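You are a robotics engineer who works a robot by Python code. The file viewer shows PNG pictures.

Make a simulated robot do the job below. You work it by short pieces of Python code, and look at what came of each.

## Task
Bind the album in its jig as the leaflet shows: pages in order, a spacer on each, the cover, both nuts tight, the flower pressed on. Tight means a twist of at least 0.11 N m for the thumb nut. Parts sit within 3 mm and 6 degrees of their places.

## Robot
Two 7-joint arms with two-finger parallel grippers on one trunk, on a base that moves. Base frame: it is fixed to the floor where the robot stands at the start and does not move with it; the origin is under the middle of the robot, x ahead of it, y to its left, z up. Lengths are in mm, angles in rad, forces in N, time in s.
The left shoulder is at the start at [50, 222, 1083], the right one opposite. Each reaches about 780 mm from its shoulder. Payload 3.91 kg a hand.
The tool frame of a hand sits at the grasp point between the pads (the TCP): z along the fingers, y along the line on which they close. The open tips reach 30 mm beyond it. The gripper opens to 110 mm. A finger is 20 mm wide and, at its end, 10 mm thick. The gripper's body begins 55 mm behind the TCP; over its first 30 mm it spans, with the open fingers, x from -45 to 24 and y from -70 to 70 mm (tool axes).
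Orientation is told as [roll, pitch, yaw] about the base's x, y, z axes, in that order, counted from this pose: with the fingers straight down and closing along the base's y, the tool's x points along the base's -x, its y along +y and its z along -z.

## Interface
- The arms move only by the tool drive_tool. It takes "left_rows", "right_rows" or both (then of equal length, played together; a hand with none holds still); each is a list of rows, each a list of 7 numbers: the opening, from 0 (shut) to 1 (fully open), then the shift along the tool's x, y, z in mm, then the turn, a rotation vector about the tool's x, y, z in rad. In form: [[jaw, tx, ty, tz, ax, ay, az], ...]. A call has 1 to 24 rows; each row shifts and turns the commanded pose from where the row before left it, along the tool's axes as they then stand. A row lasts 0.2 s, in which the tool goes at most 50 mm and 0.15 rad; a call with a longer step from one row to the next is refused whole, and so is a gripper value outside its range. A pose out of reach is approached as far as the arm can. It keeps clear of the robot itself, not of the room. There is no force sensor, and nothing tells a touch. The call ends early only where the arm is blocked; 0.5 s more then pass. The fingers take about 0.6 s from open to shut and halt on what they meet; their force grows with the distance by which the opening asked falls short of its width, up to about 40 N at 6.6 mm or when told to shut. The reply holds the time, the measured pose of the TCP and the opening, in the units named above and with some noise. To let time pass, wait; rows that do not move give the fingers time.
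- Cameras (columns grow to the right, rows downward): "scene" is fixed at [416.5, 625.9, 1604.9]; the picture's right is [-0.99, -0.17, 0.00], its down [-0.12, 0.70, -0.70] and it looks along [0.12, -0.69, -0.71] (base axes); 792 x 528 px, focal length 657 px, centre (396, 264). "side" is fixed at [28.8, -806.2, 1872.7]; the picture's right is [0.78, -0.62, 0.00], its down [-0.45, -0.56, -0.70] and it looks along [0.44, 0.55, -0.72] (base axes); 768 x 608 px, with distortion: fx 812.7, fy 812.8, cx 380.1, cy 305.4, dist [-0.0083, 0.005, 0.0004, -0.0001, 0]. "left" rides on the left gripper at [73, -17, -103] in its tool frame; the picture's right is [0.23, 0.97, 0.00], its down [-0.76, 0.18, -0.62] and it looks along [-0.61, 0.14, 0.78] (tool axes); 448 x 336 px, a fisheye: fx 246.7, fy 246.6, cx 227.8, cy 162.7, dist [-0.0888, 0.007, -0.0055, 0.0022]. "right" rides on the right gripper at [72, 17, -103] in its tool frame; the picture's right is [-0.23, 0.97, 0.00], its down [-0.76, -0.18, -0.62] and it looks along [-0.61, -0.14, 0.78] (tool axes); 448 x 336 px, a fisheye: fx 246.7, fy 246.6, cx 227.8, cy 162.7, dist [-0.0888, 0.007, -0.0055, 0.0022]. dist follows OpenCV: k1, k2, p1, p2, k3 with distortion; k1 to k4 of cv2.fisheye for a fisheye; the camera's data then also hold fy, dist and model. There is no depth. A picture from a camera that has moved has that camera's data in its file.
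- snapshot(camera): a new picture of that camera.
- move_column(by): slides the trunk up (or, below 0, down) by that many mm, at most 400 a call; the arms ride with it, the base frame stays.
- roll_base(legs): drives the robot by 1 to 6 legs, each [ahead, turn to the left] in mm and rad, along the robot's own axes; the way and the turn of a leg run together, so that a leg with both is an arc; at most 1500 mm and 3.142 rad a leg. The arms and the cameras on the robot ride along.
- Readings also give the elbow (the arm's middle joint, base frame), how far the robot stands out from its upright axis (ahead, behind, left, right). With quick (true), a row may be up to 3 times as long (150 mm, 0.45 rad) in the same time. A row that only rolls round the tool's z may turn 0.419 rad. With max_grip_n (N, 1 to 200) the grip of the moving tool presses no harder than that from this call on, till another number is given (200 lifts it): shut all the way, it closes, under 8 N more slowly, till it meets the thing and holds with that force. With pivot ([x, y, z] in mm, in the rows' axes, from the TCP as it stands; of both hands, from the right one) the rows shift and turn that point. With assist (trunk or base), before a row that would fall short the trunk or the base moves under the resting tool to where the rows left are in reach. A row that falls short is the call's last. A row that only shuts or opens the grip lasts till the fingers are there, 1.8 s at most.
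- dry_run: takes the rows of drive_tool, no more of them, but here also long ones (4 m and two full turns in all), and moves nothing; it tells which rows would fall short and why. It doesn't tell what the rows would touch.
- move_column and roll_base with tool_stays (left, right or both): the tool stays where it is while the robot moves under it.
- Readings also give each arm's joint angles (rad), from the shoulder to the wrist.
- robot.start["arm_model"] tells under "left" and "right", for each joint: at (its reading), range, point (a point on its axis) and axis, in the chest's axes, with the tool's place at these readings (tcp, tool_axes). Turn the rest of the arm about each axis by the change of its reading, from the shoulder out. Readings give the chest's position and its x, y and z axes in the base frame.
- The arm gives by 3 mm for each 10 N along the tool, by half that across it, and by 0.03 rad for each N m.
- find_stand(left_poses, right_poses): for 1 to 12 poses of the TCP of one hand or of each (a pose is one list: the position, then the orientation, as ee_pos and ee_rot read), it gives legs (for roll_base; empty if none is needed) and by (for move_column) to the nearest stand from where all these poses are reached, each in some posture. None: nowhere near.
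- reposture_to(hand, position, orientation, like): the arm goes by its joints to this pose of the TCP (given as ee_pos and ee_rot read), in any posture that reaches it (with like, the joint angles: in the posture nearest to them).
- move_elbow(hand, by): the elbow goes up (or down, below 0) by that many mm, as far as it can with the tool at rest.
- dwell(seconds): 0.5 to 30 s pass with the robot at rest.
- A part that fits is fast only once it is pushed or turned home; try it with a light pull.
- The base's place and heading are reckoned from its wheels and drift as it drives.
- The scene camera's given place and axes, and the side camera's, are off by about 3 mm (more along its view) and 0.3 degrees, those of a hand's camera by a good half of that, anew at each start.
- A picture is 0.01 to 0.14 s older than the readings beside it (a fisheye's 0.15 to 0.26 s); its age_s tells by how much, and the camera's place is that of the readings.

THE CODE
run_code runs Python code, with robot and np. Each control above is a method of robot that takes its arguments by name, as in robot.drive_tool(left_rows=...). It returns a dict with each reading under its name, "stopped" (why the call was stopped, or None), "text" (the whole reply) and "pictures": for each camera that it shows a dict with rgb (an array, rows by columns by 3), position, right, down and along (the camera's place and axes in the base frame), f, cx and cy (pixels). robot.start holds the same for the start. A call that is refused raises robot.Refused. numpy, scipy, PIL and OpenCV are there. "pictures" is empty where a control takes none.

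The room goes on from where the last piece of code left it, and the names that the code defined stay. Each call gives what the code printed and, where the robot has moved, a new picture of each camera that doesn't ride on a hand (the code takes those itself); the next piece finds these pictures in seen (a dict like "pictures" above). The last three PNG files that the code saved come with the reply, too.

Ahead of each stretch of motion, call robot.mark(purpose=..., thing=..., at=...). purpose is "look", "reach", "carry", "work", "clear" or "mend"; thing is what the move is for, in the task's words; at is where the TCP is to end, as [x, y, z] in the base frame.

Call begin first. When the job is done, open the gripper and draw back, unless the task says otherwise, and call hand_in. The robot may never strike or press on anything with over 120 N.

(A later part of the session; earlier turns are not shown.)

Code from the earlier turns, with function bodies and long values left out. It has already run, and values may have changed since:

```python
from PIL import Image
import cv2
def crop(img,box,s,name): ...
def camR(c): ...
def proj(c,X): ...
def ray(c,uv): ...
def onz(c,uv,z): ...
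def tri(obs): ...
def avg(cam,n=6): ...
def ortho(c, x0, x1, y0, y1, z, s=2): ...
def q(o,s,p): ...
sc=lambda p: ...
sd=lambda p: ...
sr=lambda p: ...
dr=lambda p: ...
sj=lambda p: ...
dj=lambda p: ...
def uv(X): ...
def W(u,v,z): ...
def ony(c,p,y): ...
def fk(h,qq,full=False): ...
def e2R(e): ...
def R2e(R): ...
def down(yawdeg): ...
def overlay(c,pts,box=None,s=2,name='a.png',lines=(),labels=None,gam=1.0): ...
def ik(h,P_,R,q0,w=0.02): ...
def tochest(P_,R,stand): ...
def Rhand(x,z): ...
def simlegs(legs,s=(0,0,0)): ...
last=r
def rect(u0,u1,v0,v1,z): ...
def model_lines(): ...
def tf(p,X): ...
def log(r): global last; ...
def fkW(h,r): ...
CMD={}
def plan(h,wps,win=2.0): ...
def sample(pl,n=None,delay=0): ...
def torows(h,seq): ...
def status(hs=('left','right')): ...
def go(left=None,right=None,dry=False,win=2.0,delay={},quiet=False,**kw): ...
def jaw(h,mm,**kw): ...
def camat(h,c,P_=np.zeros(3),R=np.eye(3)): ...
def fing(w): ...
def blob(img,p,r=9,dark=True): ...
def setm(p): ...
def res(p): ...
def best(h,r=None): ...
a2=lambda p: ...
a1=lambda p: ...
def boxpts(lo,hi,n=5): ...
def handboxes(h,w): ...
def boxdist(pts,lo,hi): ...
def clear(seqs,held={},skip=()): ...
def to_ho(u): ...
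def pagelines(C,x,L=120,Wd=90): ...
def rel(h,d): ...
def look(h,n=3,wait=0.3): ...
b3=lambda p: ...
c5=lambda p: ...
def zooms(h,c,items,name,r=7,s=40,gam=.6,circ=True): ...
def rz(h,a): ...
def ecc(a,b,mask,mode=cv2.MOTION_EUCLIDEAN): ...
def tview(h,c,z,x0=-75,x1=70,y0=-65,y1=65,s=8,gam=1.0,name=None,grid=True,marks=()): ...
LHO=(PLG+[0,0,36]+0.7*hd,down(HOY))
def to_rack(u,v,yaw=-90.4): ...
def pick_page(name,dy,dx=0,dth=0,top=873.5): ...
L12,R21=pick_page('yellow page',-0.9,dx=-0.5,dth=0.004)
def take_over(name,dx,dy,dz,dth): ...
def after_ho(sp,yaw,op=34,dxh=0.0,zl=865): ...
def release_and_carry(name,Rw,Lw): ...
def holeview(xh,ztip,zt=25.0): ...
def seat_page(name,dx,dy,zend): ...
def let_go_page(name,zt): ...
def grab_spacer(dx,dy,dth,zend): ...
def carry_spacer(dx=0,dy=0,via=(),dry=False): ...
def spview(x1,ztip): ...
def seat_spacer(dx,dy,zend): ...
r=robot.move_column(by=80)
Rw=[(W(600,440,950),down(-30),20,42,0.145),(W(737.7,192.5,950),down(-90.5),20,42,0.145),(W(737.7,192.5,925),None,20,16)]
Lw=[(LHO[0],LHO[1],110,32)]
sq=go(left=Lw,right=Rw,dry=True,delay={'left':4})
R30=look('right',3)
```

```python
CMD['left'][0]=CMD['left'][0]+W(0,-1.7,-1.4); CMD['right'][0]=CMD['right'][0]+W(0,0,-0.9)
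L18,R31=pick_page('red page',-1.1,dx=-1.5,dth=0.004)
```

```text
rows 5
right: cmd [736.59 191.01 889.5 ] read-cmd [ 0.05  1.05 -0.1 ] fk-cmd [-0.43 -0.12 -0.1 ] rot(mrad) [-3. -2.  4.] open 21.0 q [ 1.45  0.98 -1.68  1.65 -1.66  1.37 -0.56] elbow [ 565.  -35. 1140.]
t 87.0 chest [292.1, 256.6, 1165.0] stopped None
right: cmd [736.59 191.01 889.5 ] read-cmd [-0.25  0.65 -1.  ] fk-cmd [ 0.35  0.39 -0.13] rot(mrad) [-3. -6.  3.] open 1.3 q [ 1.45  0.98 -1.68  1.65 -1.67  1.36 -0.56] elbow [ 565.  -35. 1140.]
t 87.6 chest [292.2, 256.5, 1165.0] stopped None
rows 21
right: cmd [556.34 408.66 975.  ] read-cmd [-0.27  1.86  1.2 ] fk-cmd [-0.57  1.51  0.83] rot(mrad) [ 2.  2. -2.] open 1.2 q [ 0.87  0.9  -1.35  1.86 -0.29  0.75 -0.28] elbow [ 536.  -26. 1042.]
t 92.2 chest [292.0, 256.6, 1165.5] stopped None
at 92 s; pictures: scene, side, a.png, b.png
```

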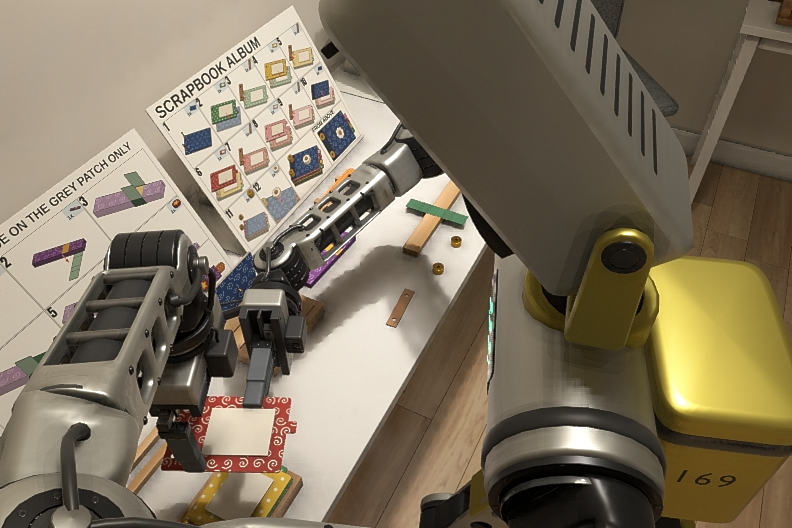

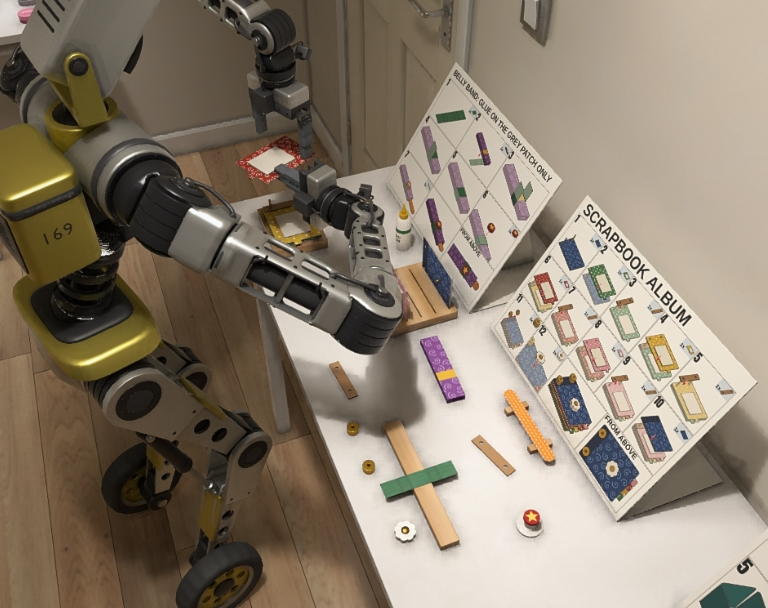

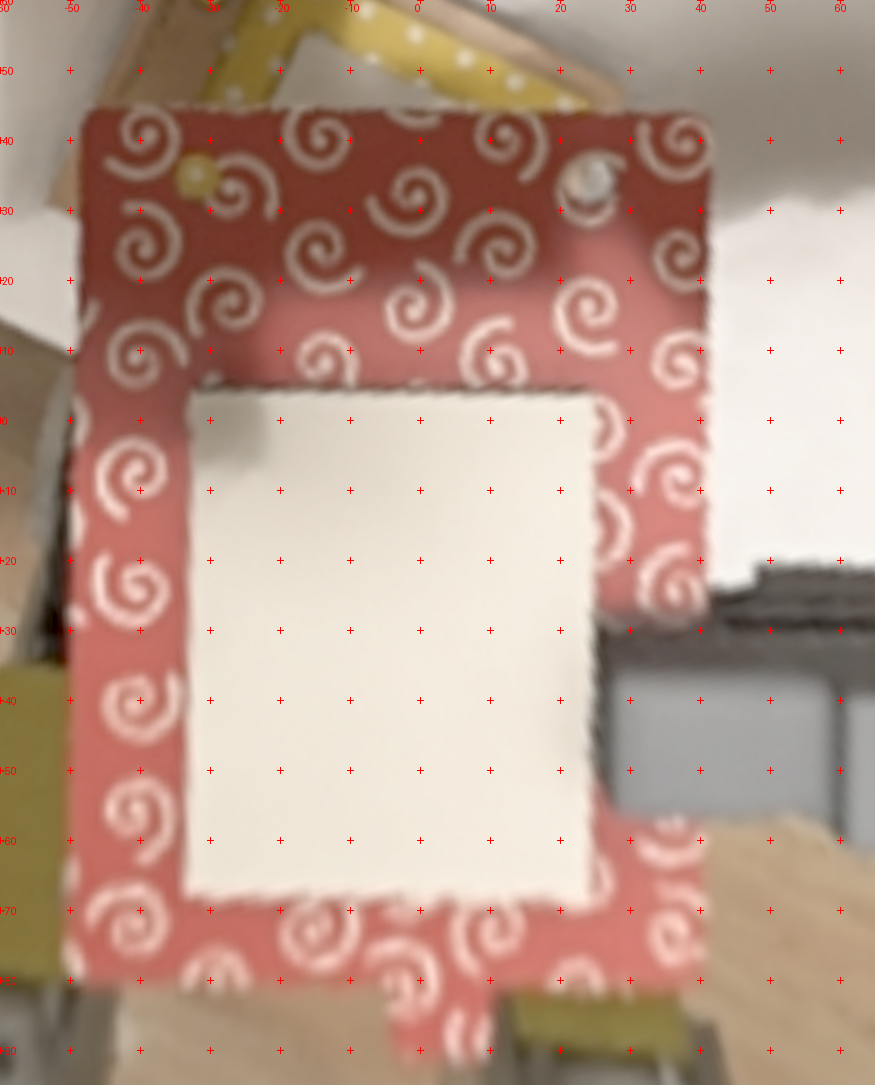

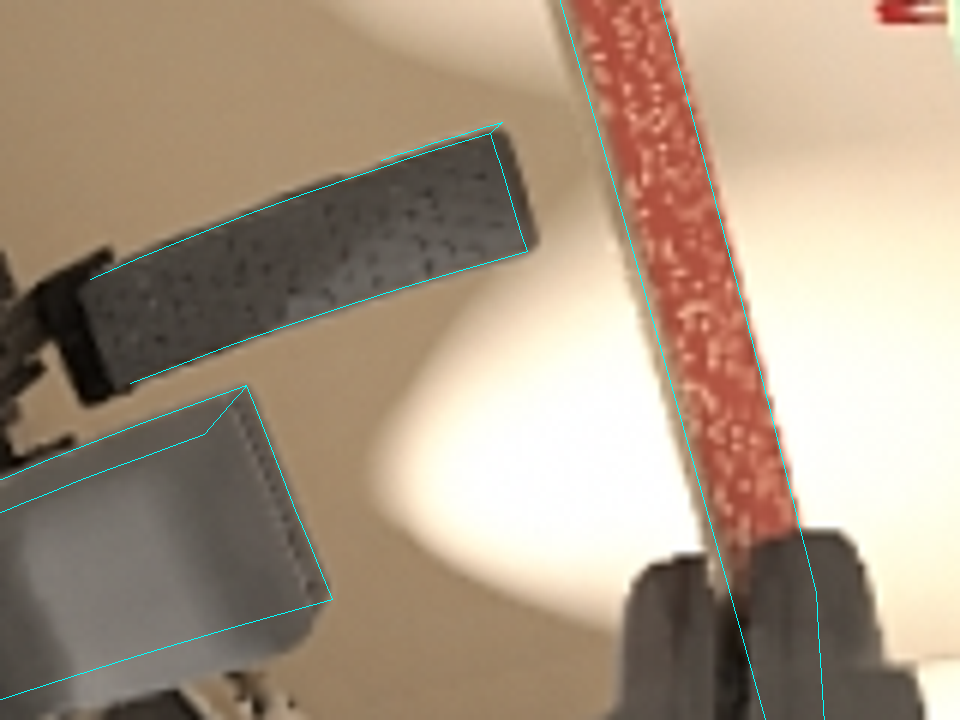

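```python
status()
L18b=look('left',5,0);R31b=look('right',3,0)
a=np.hstack([tview('left',c,60,-95,55,-60,55,6,.6) for c in (L12,L18b)]);Image.fromarray(a).save('a.png')
b=np.hstack([cv2.resize(c['rgb'][20:140,100:260],None,fx=4.5,fy=4.5,interpolation=cv2.INTER_CUBIC) for c in (R21,R31b)]);Image.fromarray(b).save('b.png')
print(np.abs(L18b['rgb'].astype(int)-L18['rgb']).mean())
```

```text
left: cmd [ 566.61  474.86 1034.3 ] read-cmd [ 0.4  -0.56 -0.  ] fk-cmd [ 1.79 -0.38 -0.25] rot(mrad) [-0.  3.  6.] open 109.9 q [ 2.08  0.29 -1.95  1.78 -1.13  1.27  1.46] elbow [ 409.  705. 1299.]
right: cmd [556.34 408.66 975.  ] read-cmd [-0.27  1.86  1.2 ] fk-cmd [-0.57  1.51  0.83] rot(mrad) [ 2.  2. -2.] open 1.2 q [ 0.87  0.9  -1.35  1.86 -0.29  0.75 -0.28] elbow [ 536.  -26. 1042.]
t 92.2 chest [292.0, 256.6, 1165.5] stopped None
2.054798221371882
at 92 s; pictures: a.png, b.png
```

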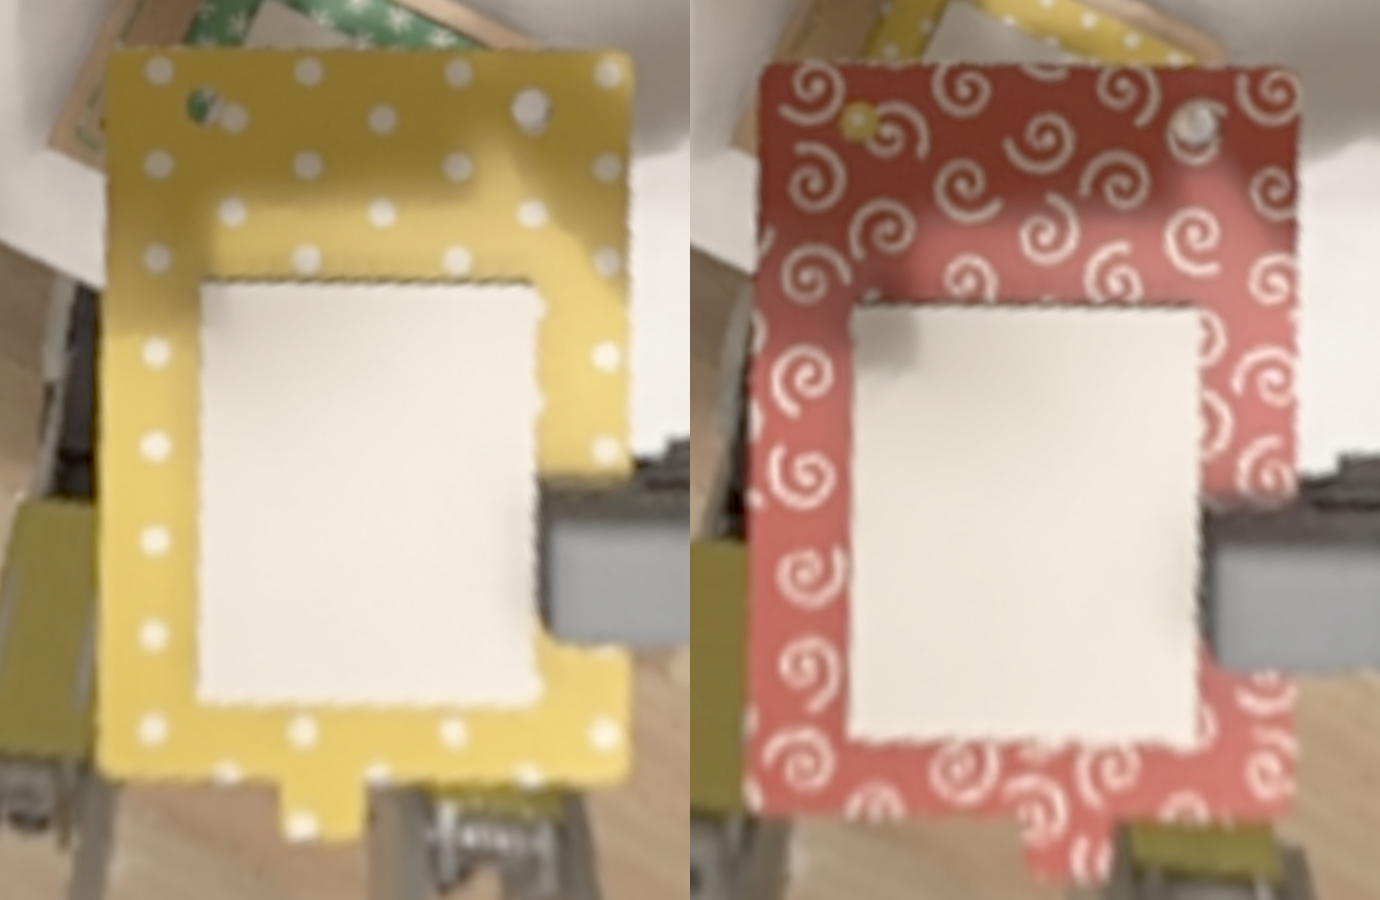

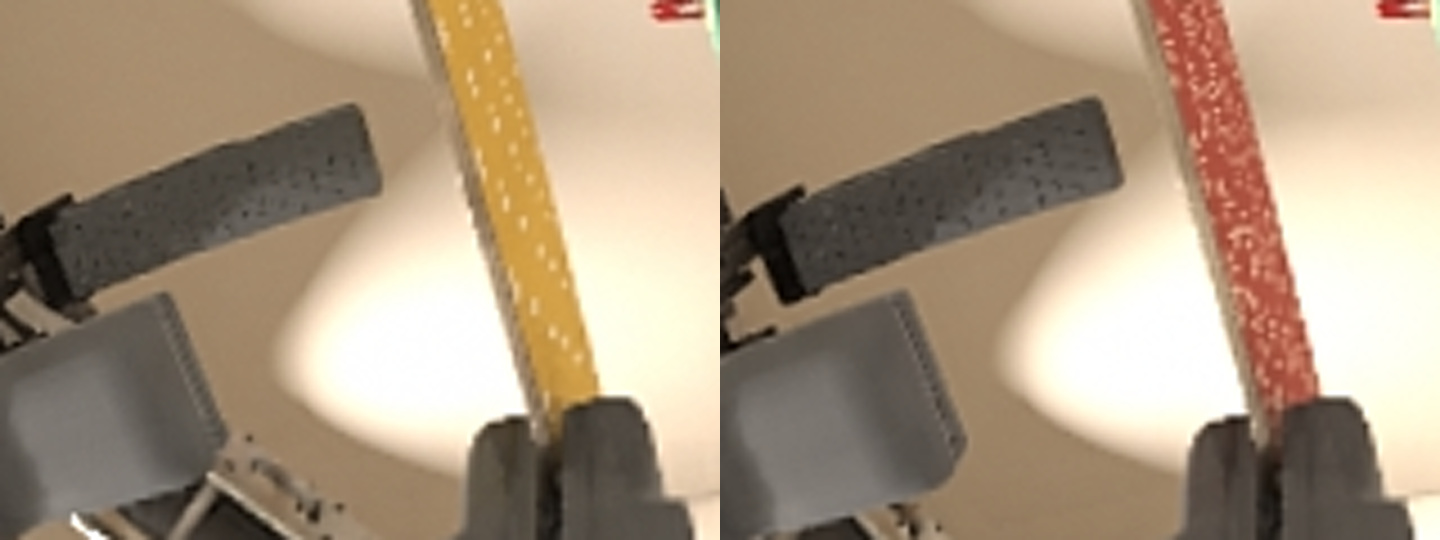

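```python
L19,R32=take_over('red page',0.5,-4.0,32,0.010)
zooms('left',L19,[(34.5,-27.9,25,3.1),(34.5,27.8,25,3.1)],'c.png',s=30)
Rw,Lw=after_ho((534.6,81),-86.3,dxh=0.5)
sq=go(left=Lw,right=Rw,dry=True,delay={'left':8}); clear({h:s_[3:] for h,s_ in sq.items()},held={'left':((-88,-45,23),(45,45,27))},skip=('table','posts'))
```

```text
rows 4
left: cmd [ 565.37  478.69 1002.3 ] read-cmd [ 2.08  2.02 -0.8 ] fk-cmd [ 1.5   0.17 -1.13] rot(mrad) [-0.  1. -1.] open 99.4 q [ 2.02  0.29 -2.    1.81 -1.19  1.22  1.46] elbow [ 413.  704. 1284.]
t 93.5 chest [292.0, 256.6, 1165.5] stopped None
left: cmd [ 565.37  478.69 1002.3 ] read-cmd [ 1.99  2.31 -0.9 ] fk-cmd [ 1.45  0.45 -1.39] rot(mrad) [ 0.  1. -3.] open 88.8 q [ 2.02  0.29 -2.    1.81 -1.19  1.22  1.46] elbow [ 413.  704. 1284.]
t 94.3 chest [292.0, 256.6, 1165.5] stopped None
rows 23
every row is in reach
{}
at 94 s; pictures: scene, side, a.png, b.png, c.png
```

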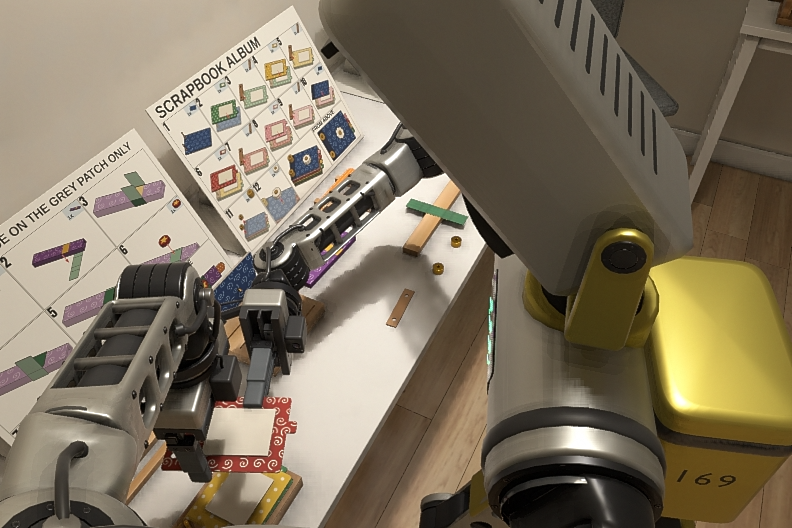

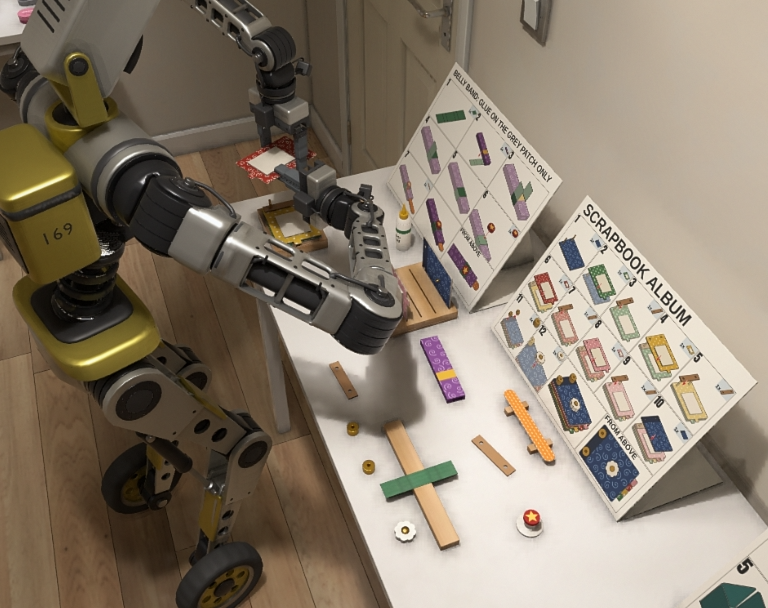

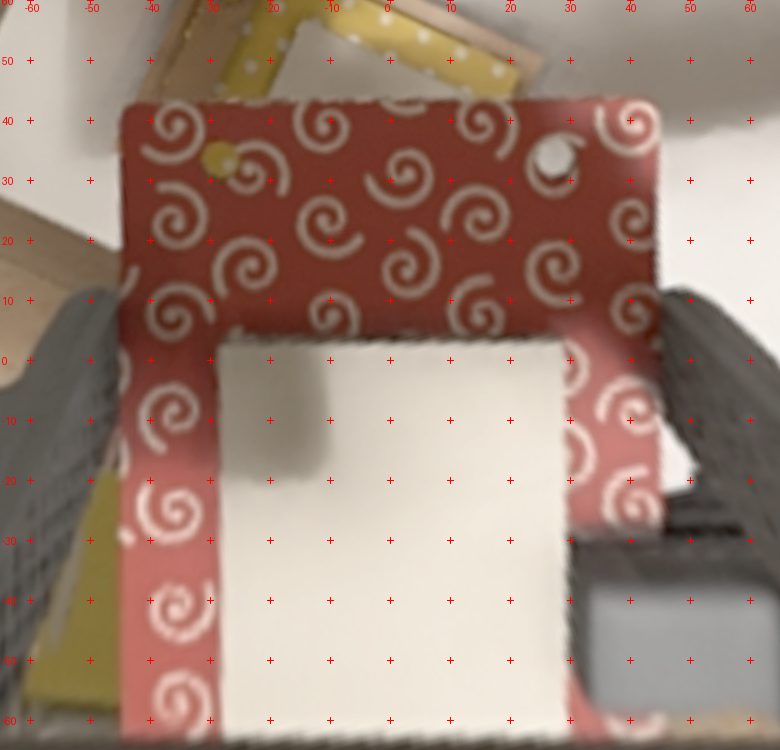

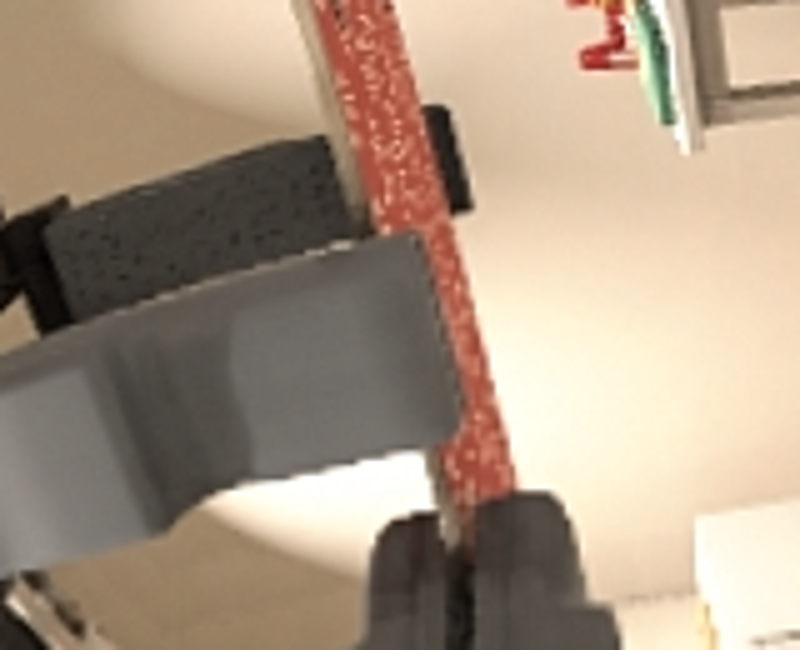

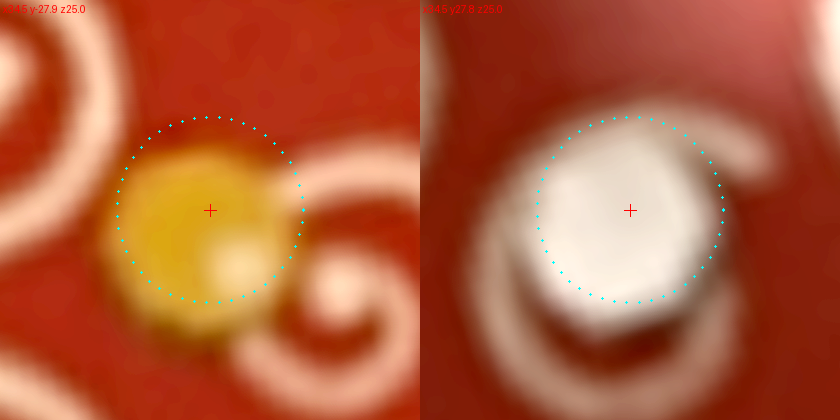

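```python
Rw,Lw=after_ho((534.6,81),-86.3,dxh=1.5)
release_and_carry('red page',Rw,Lw)
L20=holeview(33.6,30)
```

```text
right: cmd [556.34 408.66 975.  ] read-cmd [-0.15  1.48  1.  ] fk-cmd [-0.6   1.5   0.71] rot(mrad) [ 2.  2. -2.] open 16.1 q [ 0.87  0.9  -1.35  1.86 -0.29  0.75 -0.28] elbow [ 536.  -26. 1042.]
t 94.9 chest [292.0, 256.6, 1165.5] stopped None
rows 23
left: cmd [568.5 502.9 865. ] read-cmd [0.97 0.6  0.6 ] fk-cmd [2.49 1.   0.54] rot(mrad) [2. 1. 2.] open 88.8 q [ 1.88  0.18 -2.33  1.75 -1.33  0.86  2.6 ] elbow [ 443.  685. 1241.]
right: cmd [534.6  81.  848. ] read-cmd [-1.93  0.08  0.9 ] fk-cmd [-0.95 -0.17  0.52] rot(mrad) [ 1.  2. -4.] open 33.0 q [ 1.27  1.64 -1.85  2.38 -2.    1.16 -0.49] elbow [ 409. -152. 1160.]
t 99.9 chest [292.0, 256.6, 1165.1] stopped None
at 100 s; pictures: scene, side, a.png, b.png
```

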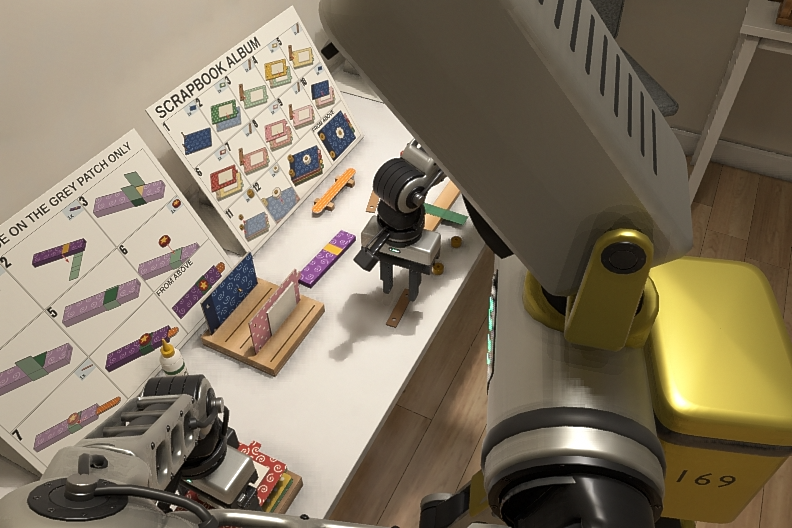

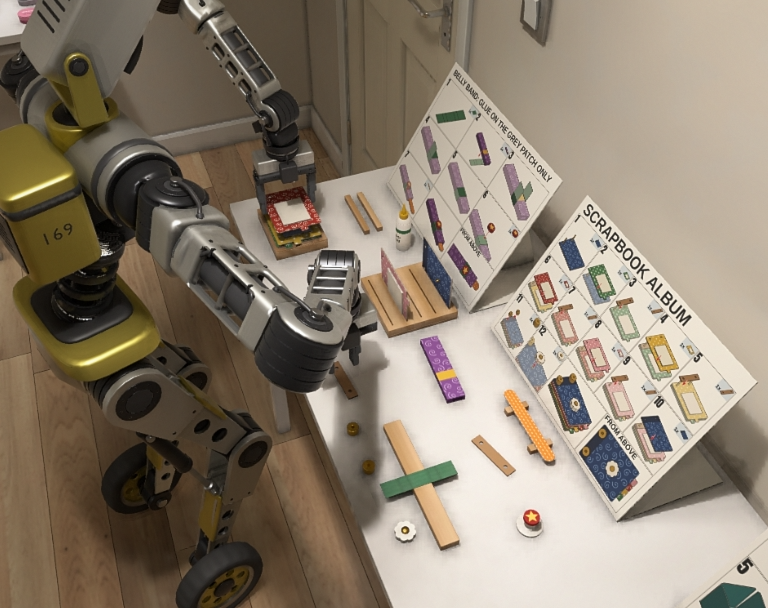

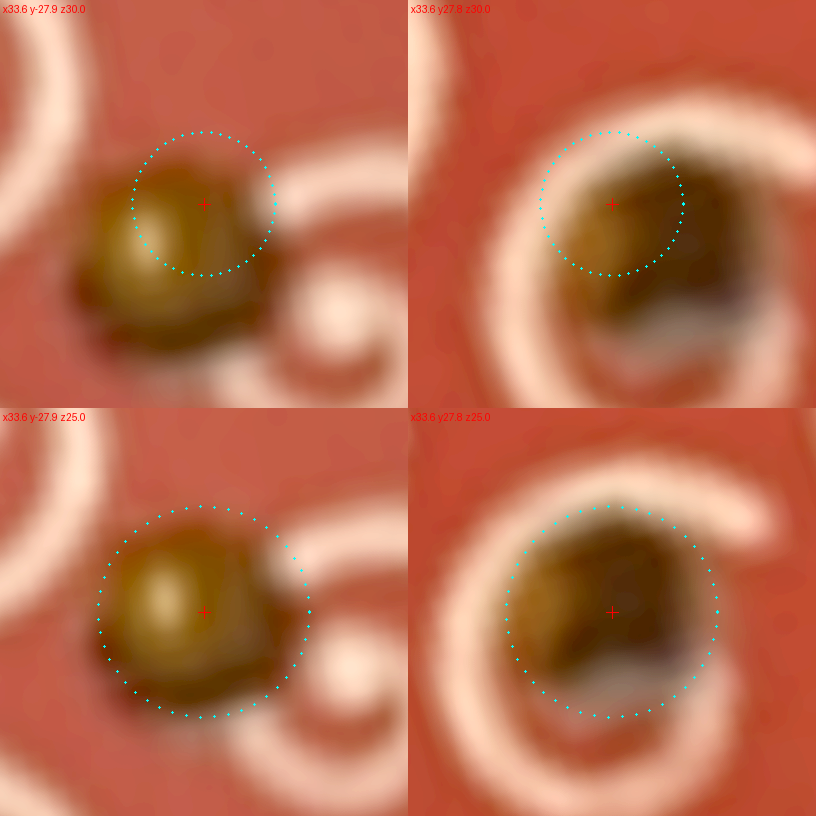

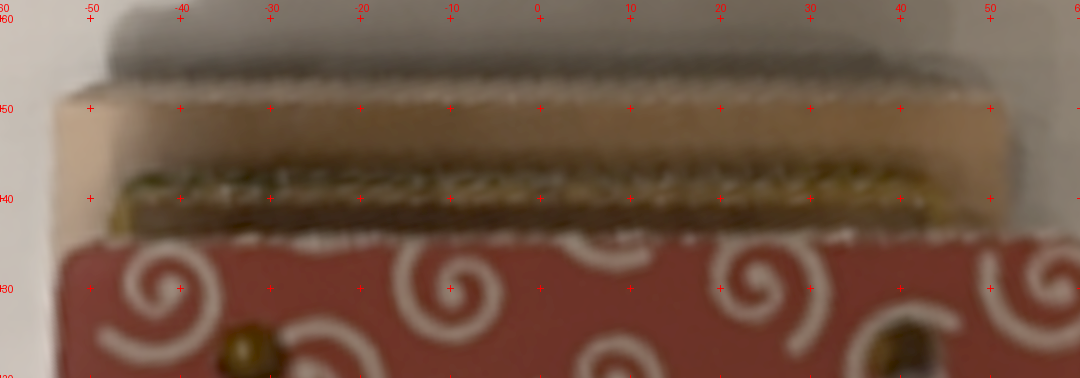

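```python
go(left=[(rel('left',(-0.55,-1.25,1.2)),rz('left',0.006),None,1.5),(rel('left',(-0.55,-1.25,5.5)),None,None,2.5)],win=0.6)
L21=holeview(33.6,25)
```

```text
rows 4
left: cmd [567.24 502.37 859.5 ] read-cmd [ 0.51  1.97 -0.8 ] fk-cmd [ 2.45  0.9  -0.72] rot(mrad) [ 2. -0. -1.] open 88.8 q [ 1.85  0.19 -2.31  1.75 -1.36  0.86  2.61] elbow [ 442.  688. 1234.]
t 101.1 chest [293.0, 257.0, 1163.4] stopped None
at 101 s; pictures: scene, side, a.png, b.png
```

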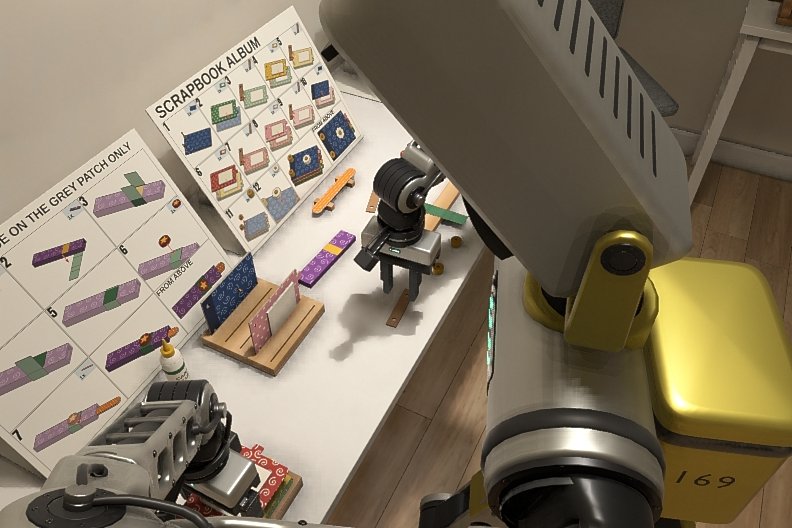

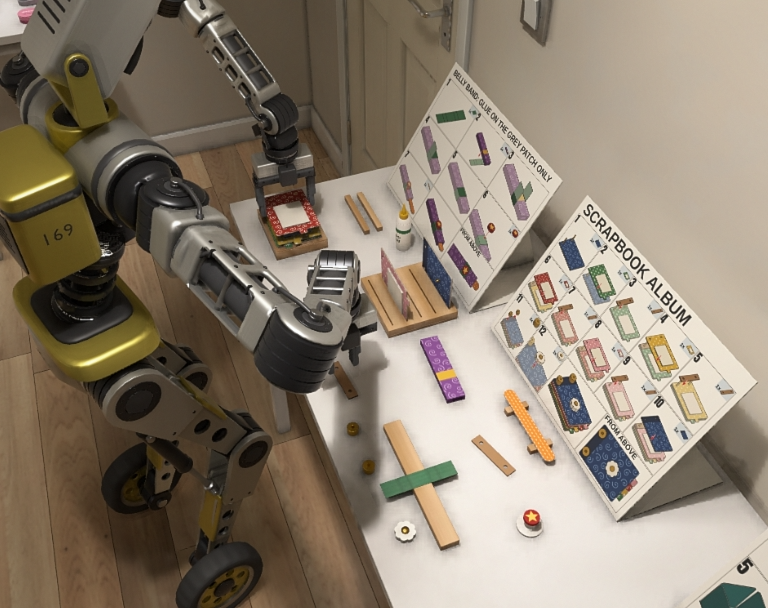

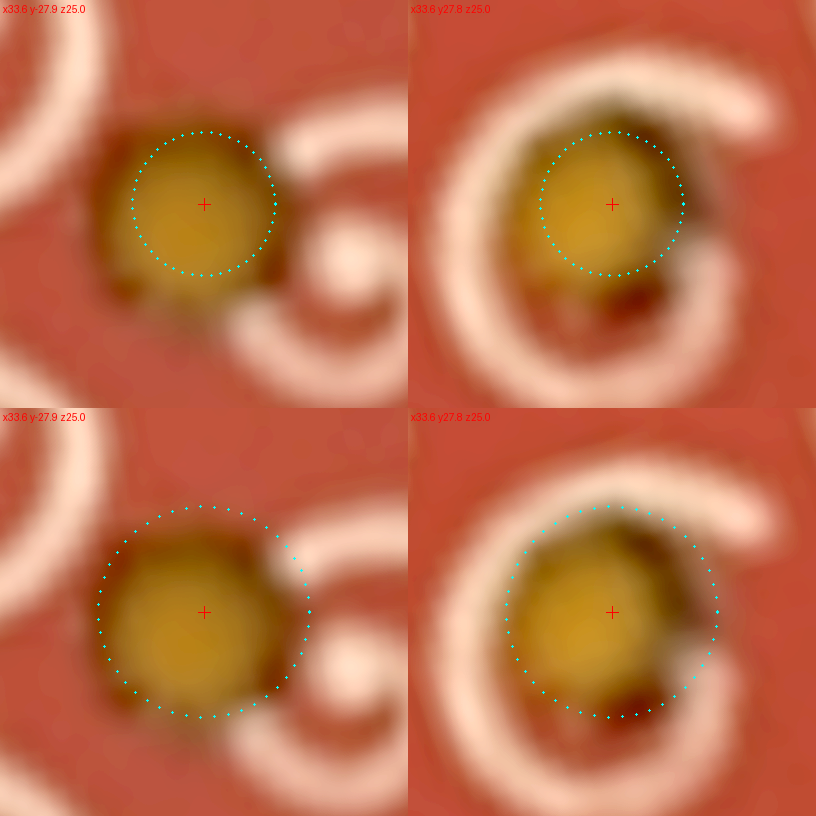

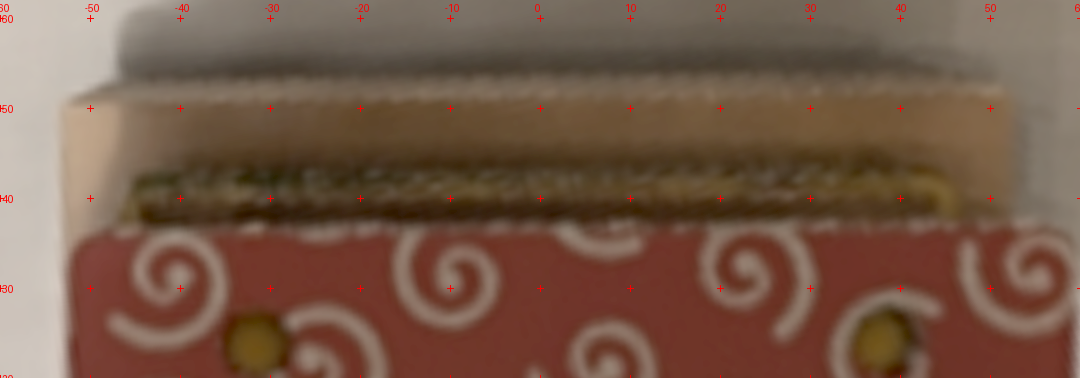

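```python
L22=seat_page('red page',-0.2,-0.3,841.0)
assert last['left_ee_pos'][2]<844.5
L23=let_go_page('red page',25.0)
R33=look('right',4,0)
tview('right',R33,848-782,-55,55,-40,45,9,1,'c.png')
```

```text
rows 6
left: cmd [566.94 502.17 841.  ] read-cmd [ 0.73  0.04 -0.4 ] fk-cmd [1.95 0.55 2.34] rot(mrad) [-7. -3. -4.] open 88.8 q [ 1.77  0.21 -2.29  1.72 -1.44  0.88  2.63] elbow [ 444.  692. 1210.]
t 102.6 chest [291.8, 256.3, 1167.3] stopped None
left: cmd [566.94 502.17 841.  ] read-cmd [1.68 0.02 0.7 ] fk-cmd [2.12 0.41 0.65] rot(mrad) [ 0.  2. -2.] open 101.8 q [ 1.77  0.2  -2.29  1.72 -1.44  0.88  2.63] elbow [ 446.  687. 1214.]
t 103.2 chest [291.9, 256.3, 1167.2] stopped None
at 103 s; pictures: scene, side, a.png, b.png, c.png
```

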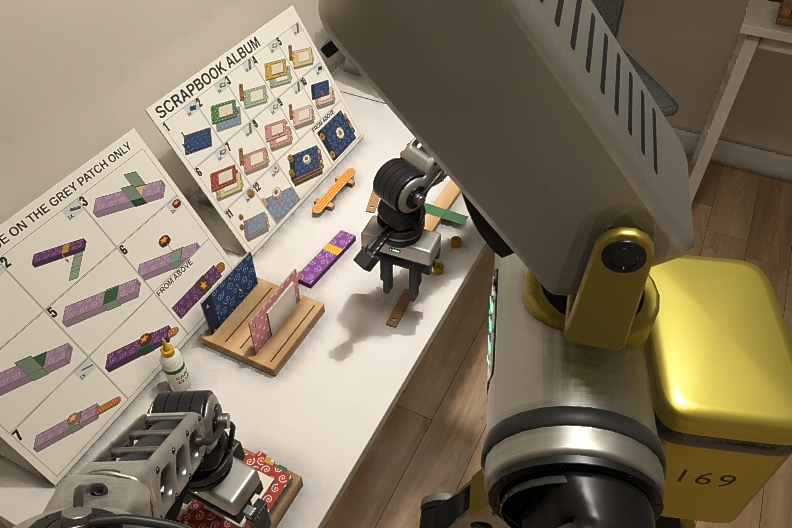

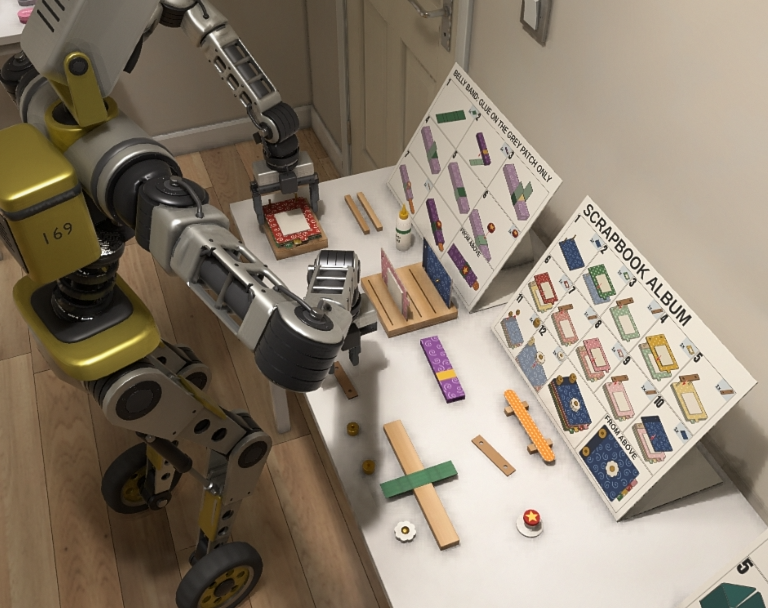

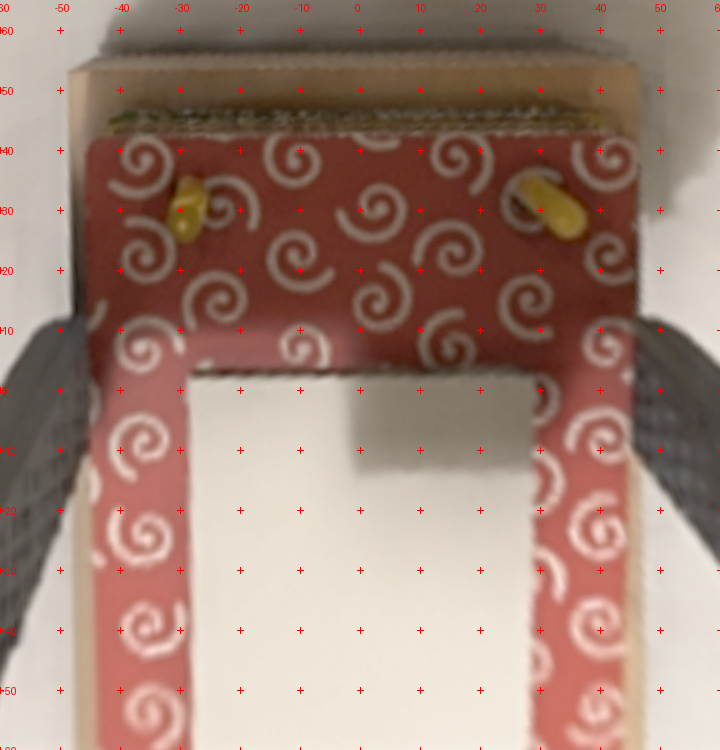

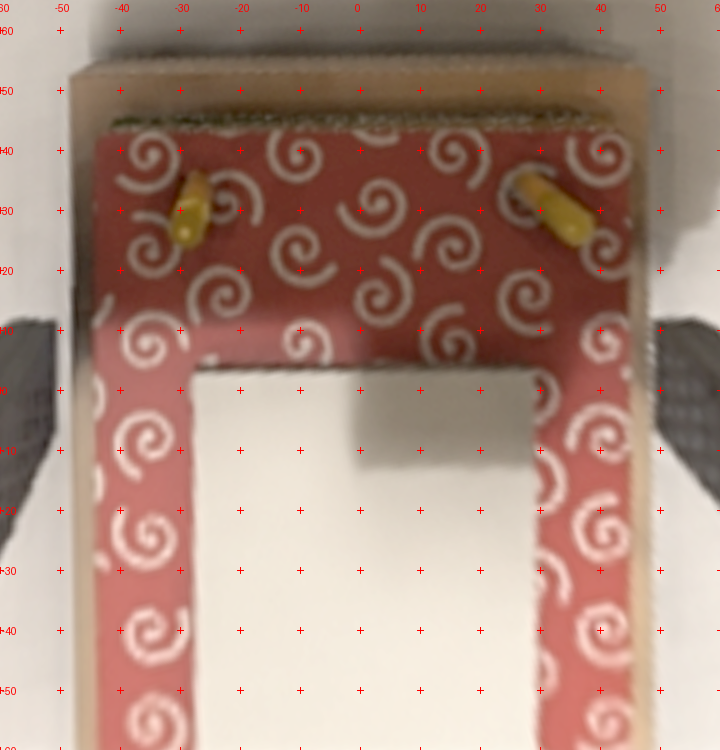

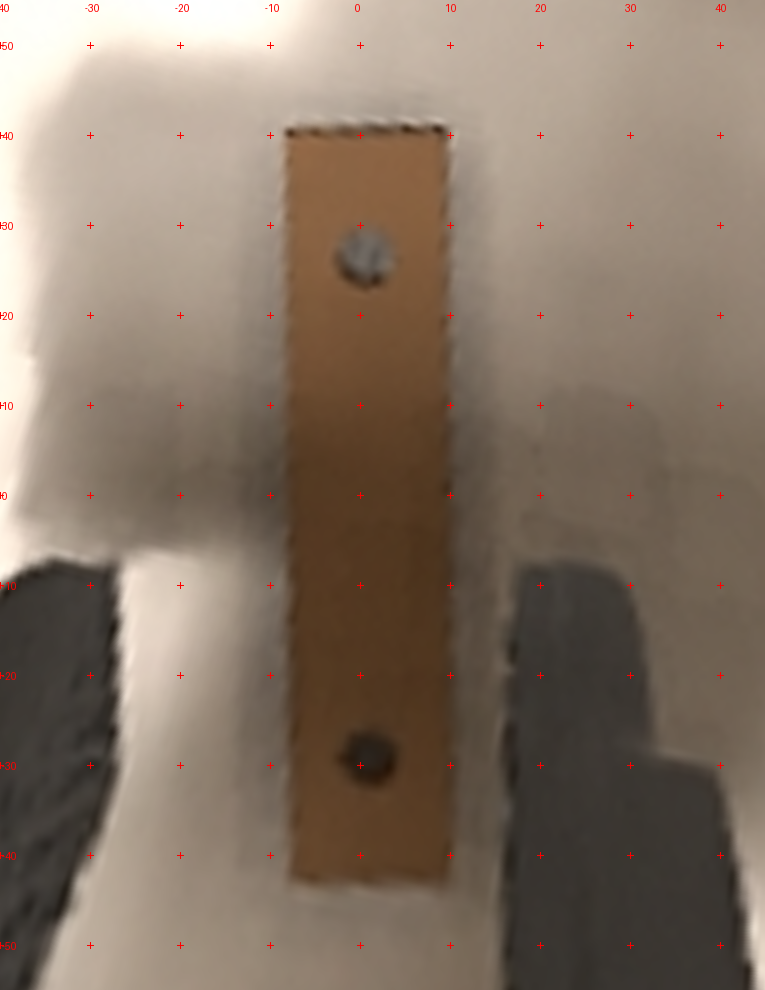

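```python
R34=grab_spacer(-0.85,0.85,-0.008,808.7)
zooms('right',R34,[(27.2,0,28,3.2),(-28.5,0,28,3.2)],'a.png',r=7,s=28,gam=.8)
carry_spacer(via=[(W(560,200,900),down(-70),None,44)],dry=True)
```

```text
rows 10
left: cmd [ 530.  710. 1000.] read-cmd [-0.9   1.48 -0.3 ] fk-cmd [-0.22 -0.32 -1.21] rot(mrad) [-4.  1.  5.] open 109.0 q [ 2.1   0.93 -2.16  1.87 -1.31  1.34  1.46] elbow [ 272.  827. 1252.]
right: cmd [535.5   80.21 808.7 ] read-cmd [-1.53  0.02  0.8 ] fk-cmd [-0.95  0.14 -0.2 ] rot(mrad) [-1.  1. -4.] open 27.9 q [ 1.19  1.56 -1.92  2.3  -2.1   1.06 -0.44] elbow [ 432. -140. 1149.]
t 105.6 chest [291.6, 256.5, 1162.3] stopped None
right: cmd [535.5   80.21 808.7 ] read-cmd [-1.78  0.15  0.8 ] fk-cmd [-1.97  0.88 -0.13] rot(mrad) [-1. -1. -4.] open 17.2 q [ 1.19  1.56 -1.92  2.31 -2.1   1.06 -0.44] elbow [ 432. -140. 1149.]
t 106.6 chest [291.6, 256.5, 1162.3] stopped None
rows 20
every row is in reach
{}
at 107 s; pictures: scene, side, c.png, a.png
```

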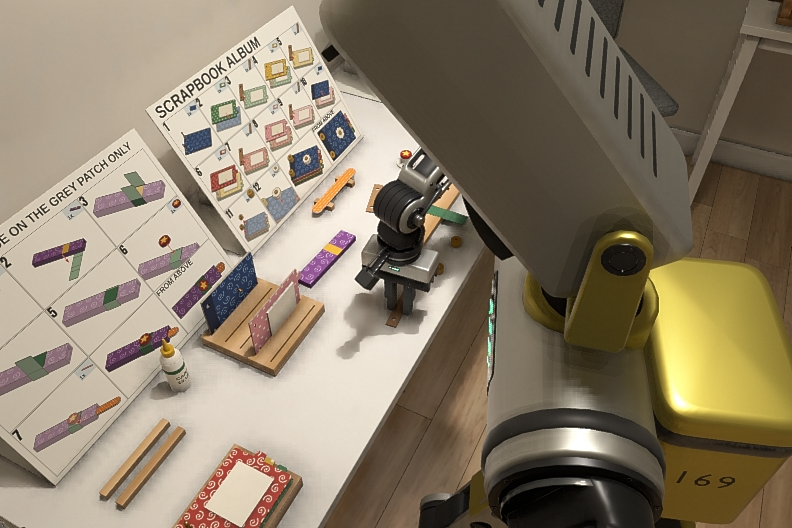

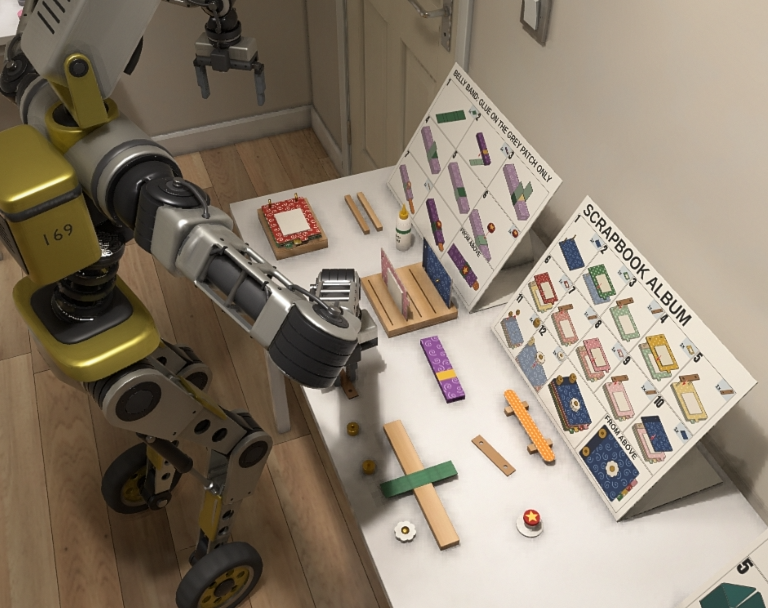

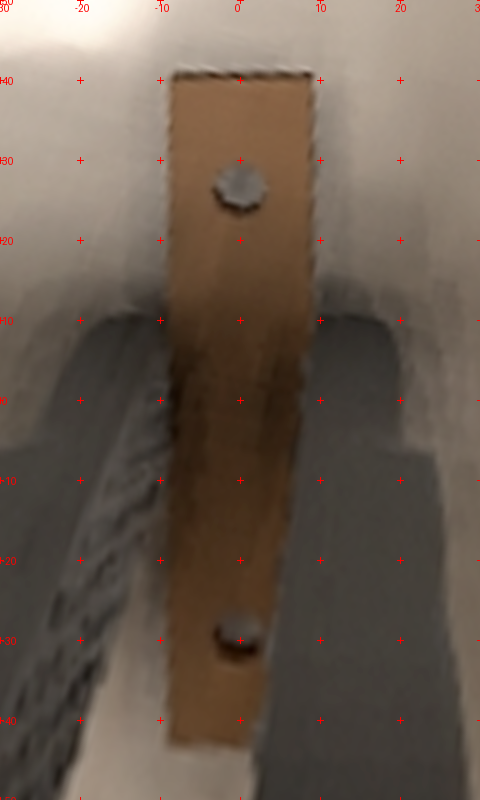

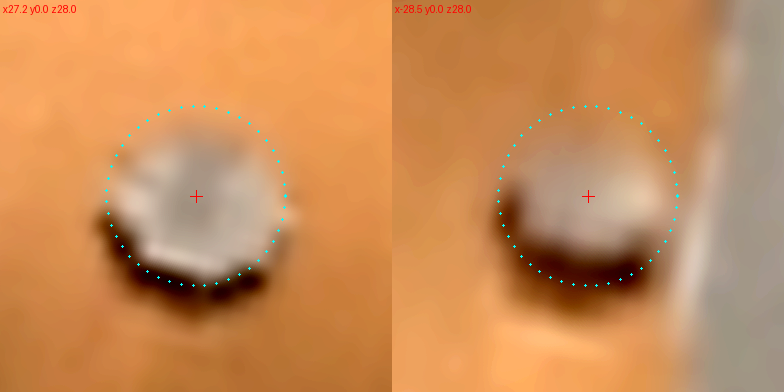

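```python
carry_spacer(dx=0.8,via=[(W(560,200,900),down(-70),None,44)])
R35=spview(26.4,31.5)
```

```text
rows 20
right: cmd [567.69 536.56 866.5 ] read-cmd [-0.45  0.24  0.6 ] fk-cmd [-0.37  0.12  0.38] rot(mrad) [-0. -2.  2.] open 16.7 q [ 1.41 -0.03 -1.74  1.35 -1.7   1.38 -1.41] elbow [ 589.  254. 1116.]
t 111.1 chest [292.8, 256.8, 1164.9] stopped None
at 111 s; pictures: scene, side, a.png, b.png
```

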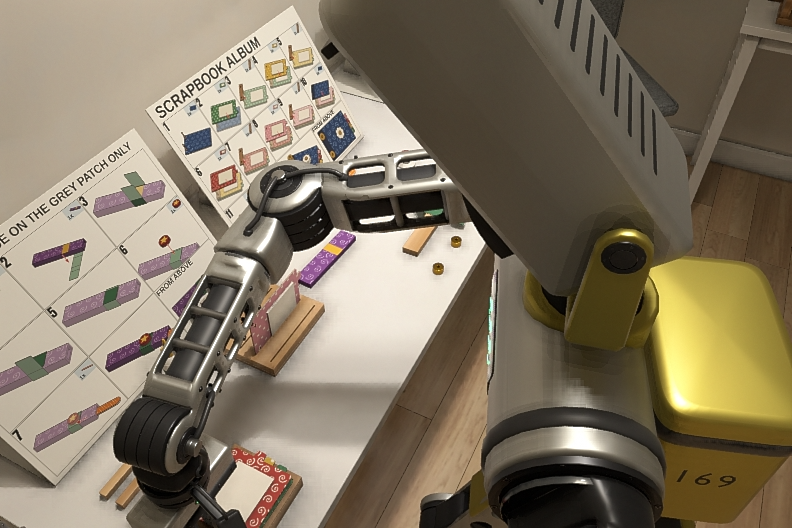

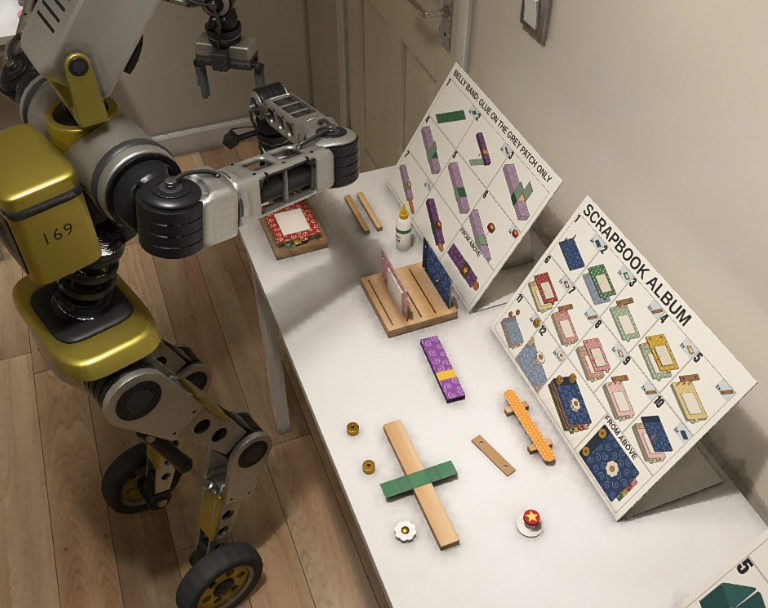

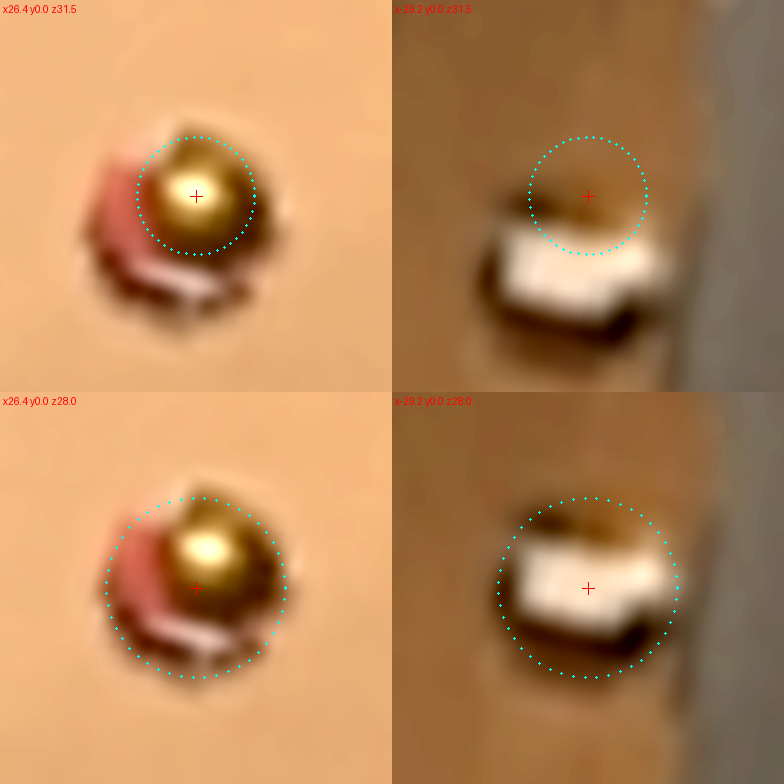

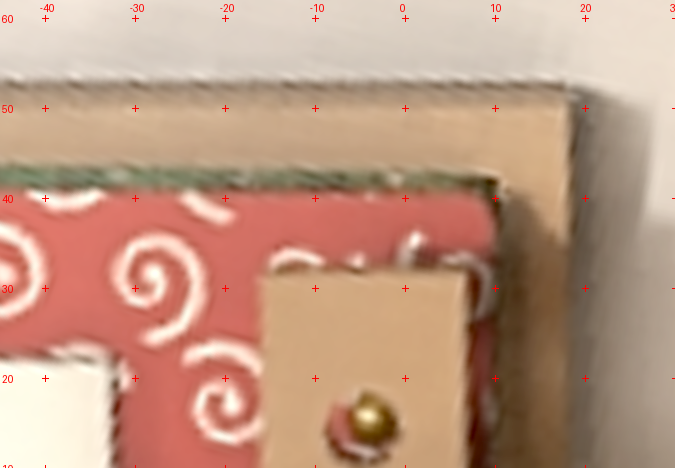

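```python
go(right=[(rel('right',(0.1,-0.1,4.5)),None,None,2)],win=0.5)
R36=spview(26.4,28)
```

```text
rows 3
right: cmd [567.59 536.46 862.  ] read-cmd [-0.66  0.67 -1.2 ] fk-cmd [ 1.05  0.44 -0.2 ] rot(mrad) [-0. -2. -1.] open 16.7 q [ 1.4  -0.04 -1.74  1.33 -1.7   1.37 -1.42] elbow [ 587.  256. 1112.]
t 112.0 chest [292.8, 256.8, 1164.9] stopped None
at 112 s; pictures: scene, side, a.png, b.png
```

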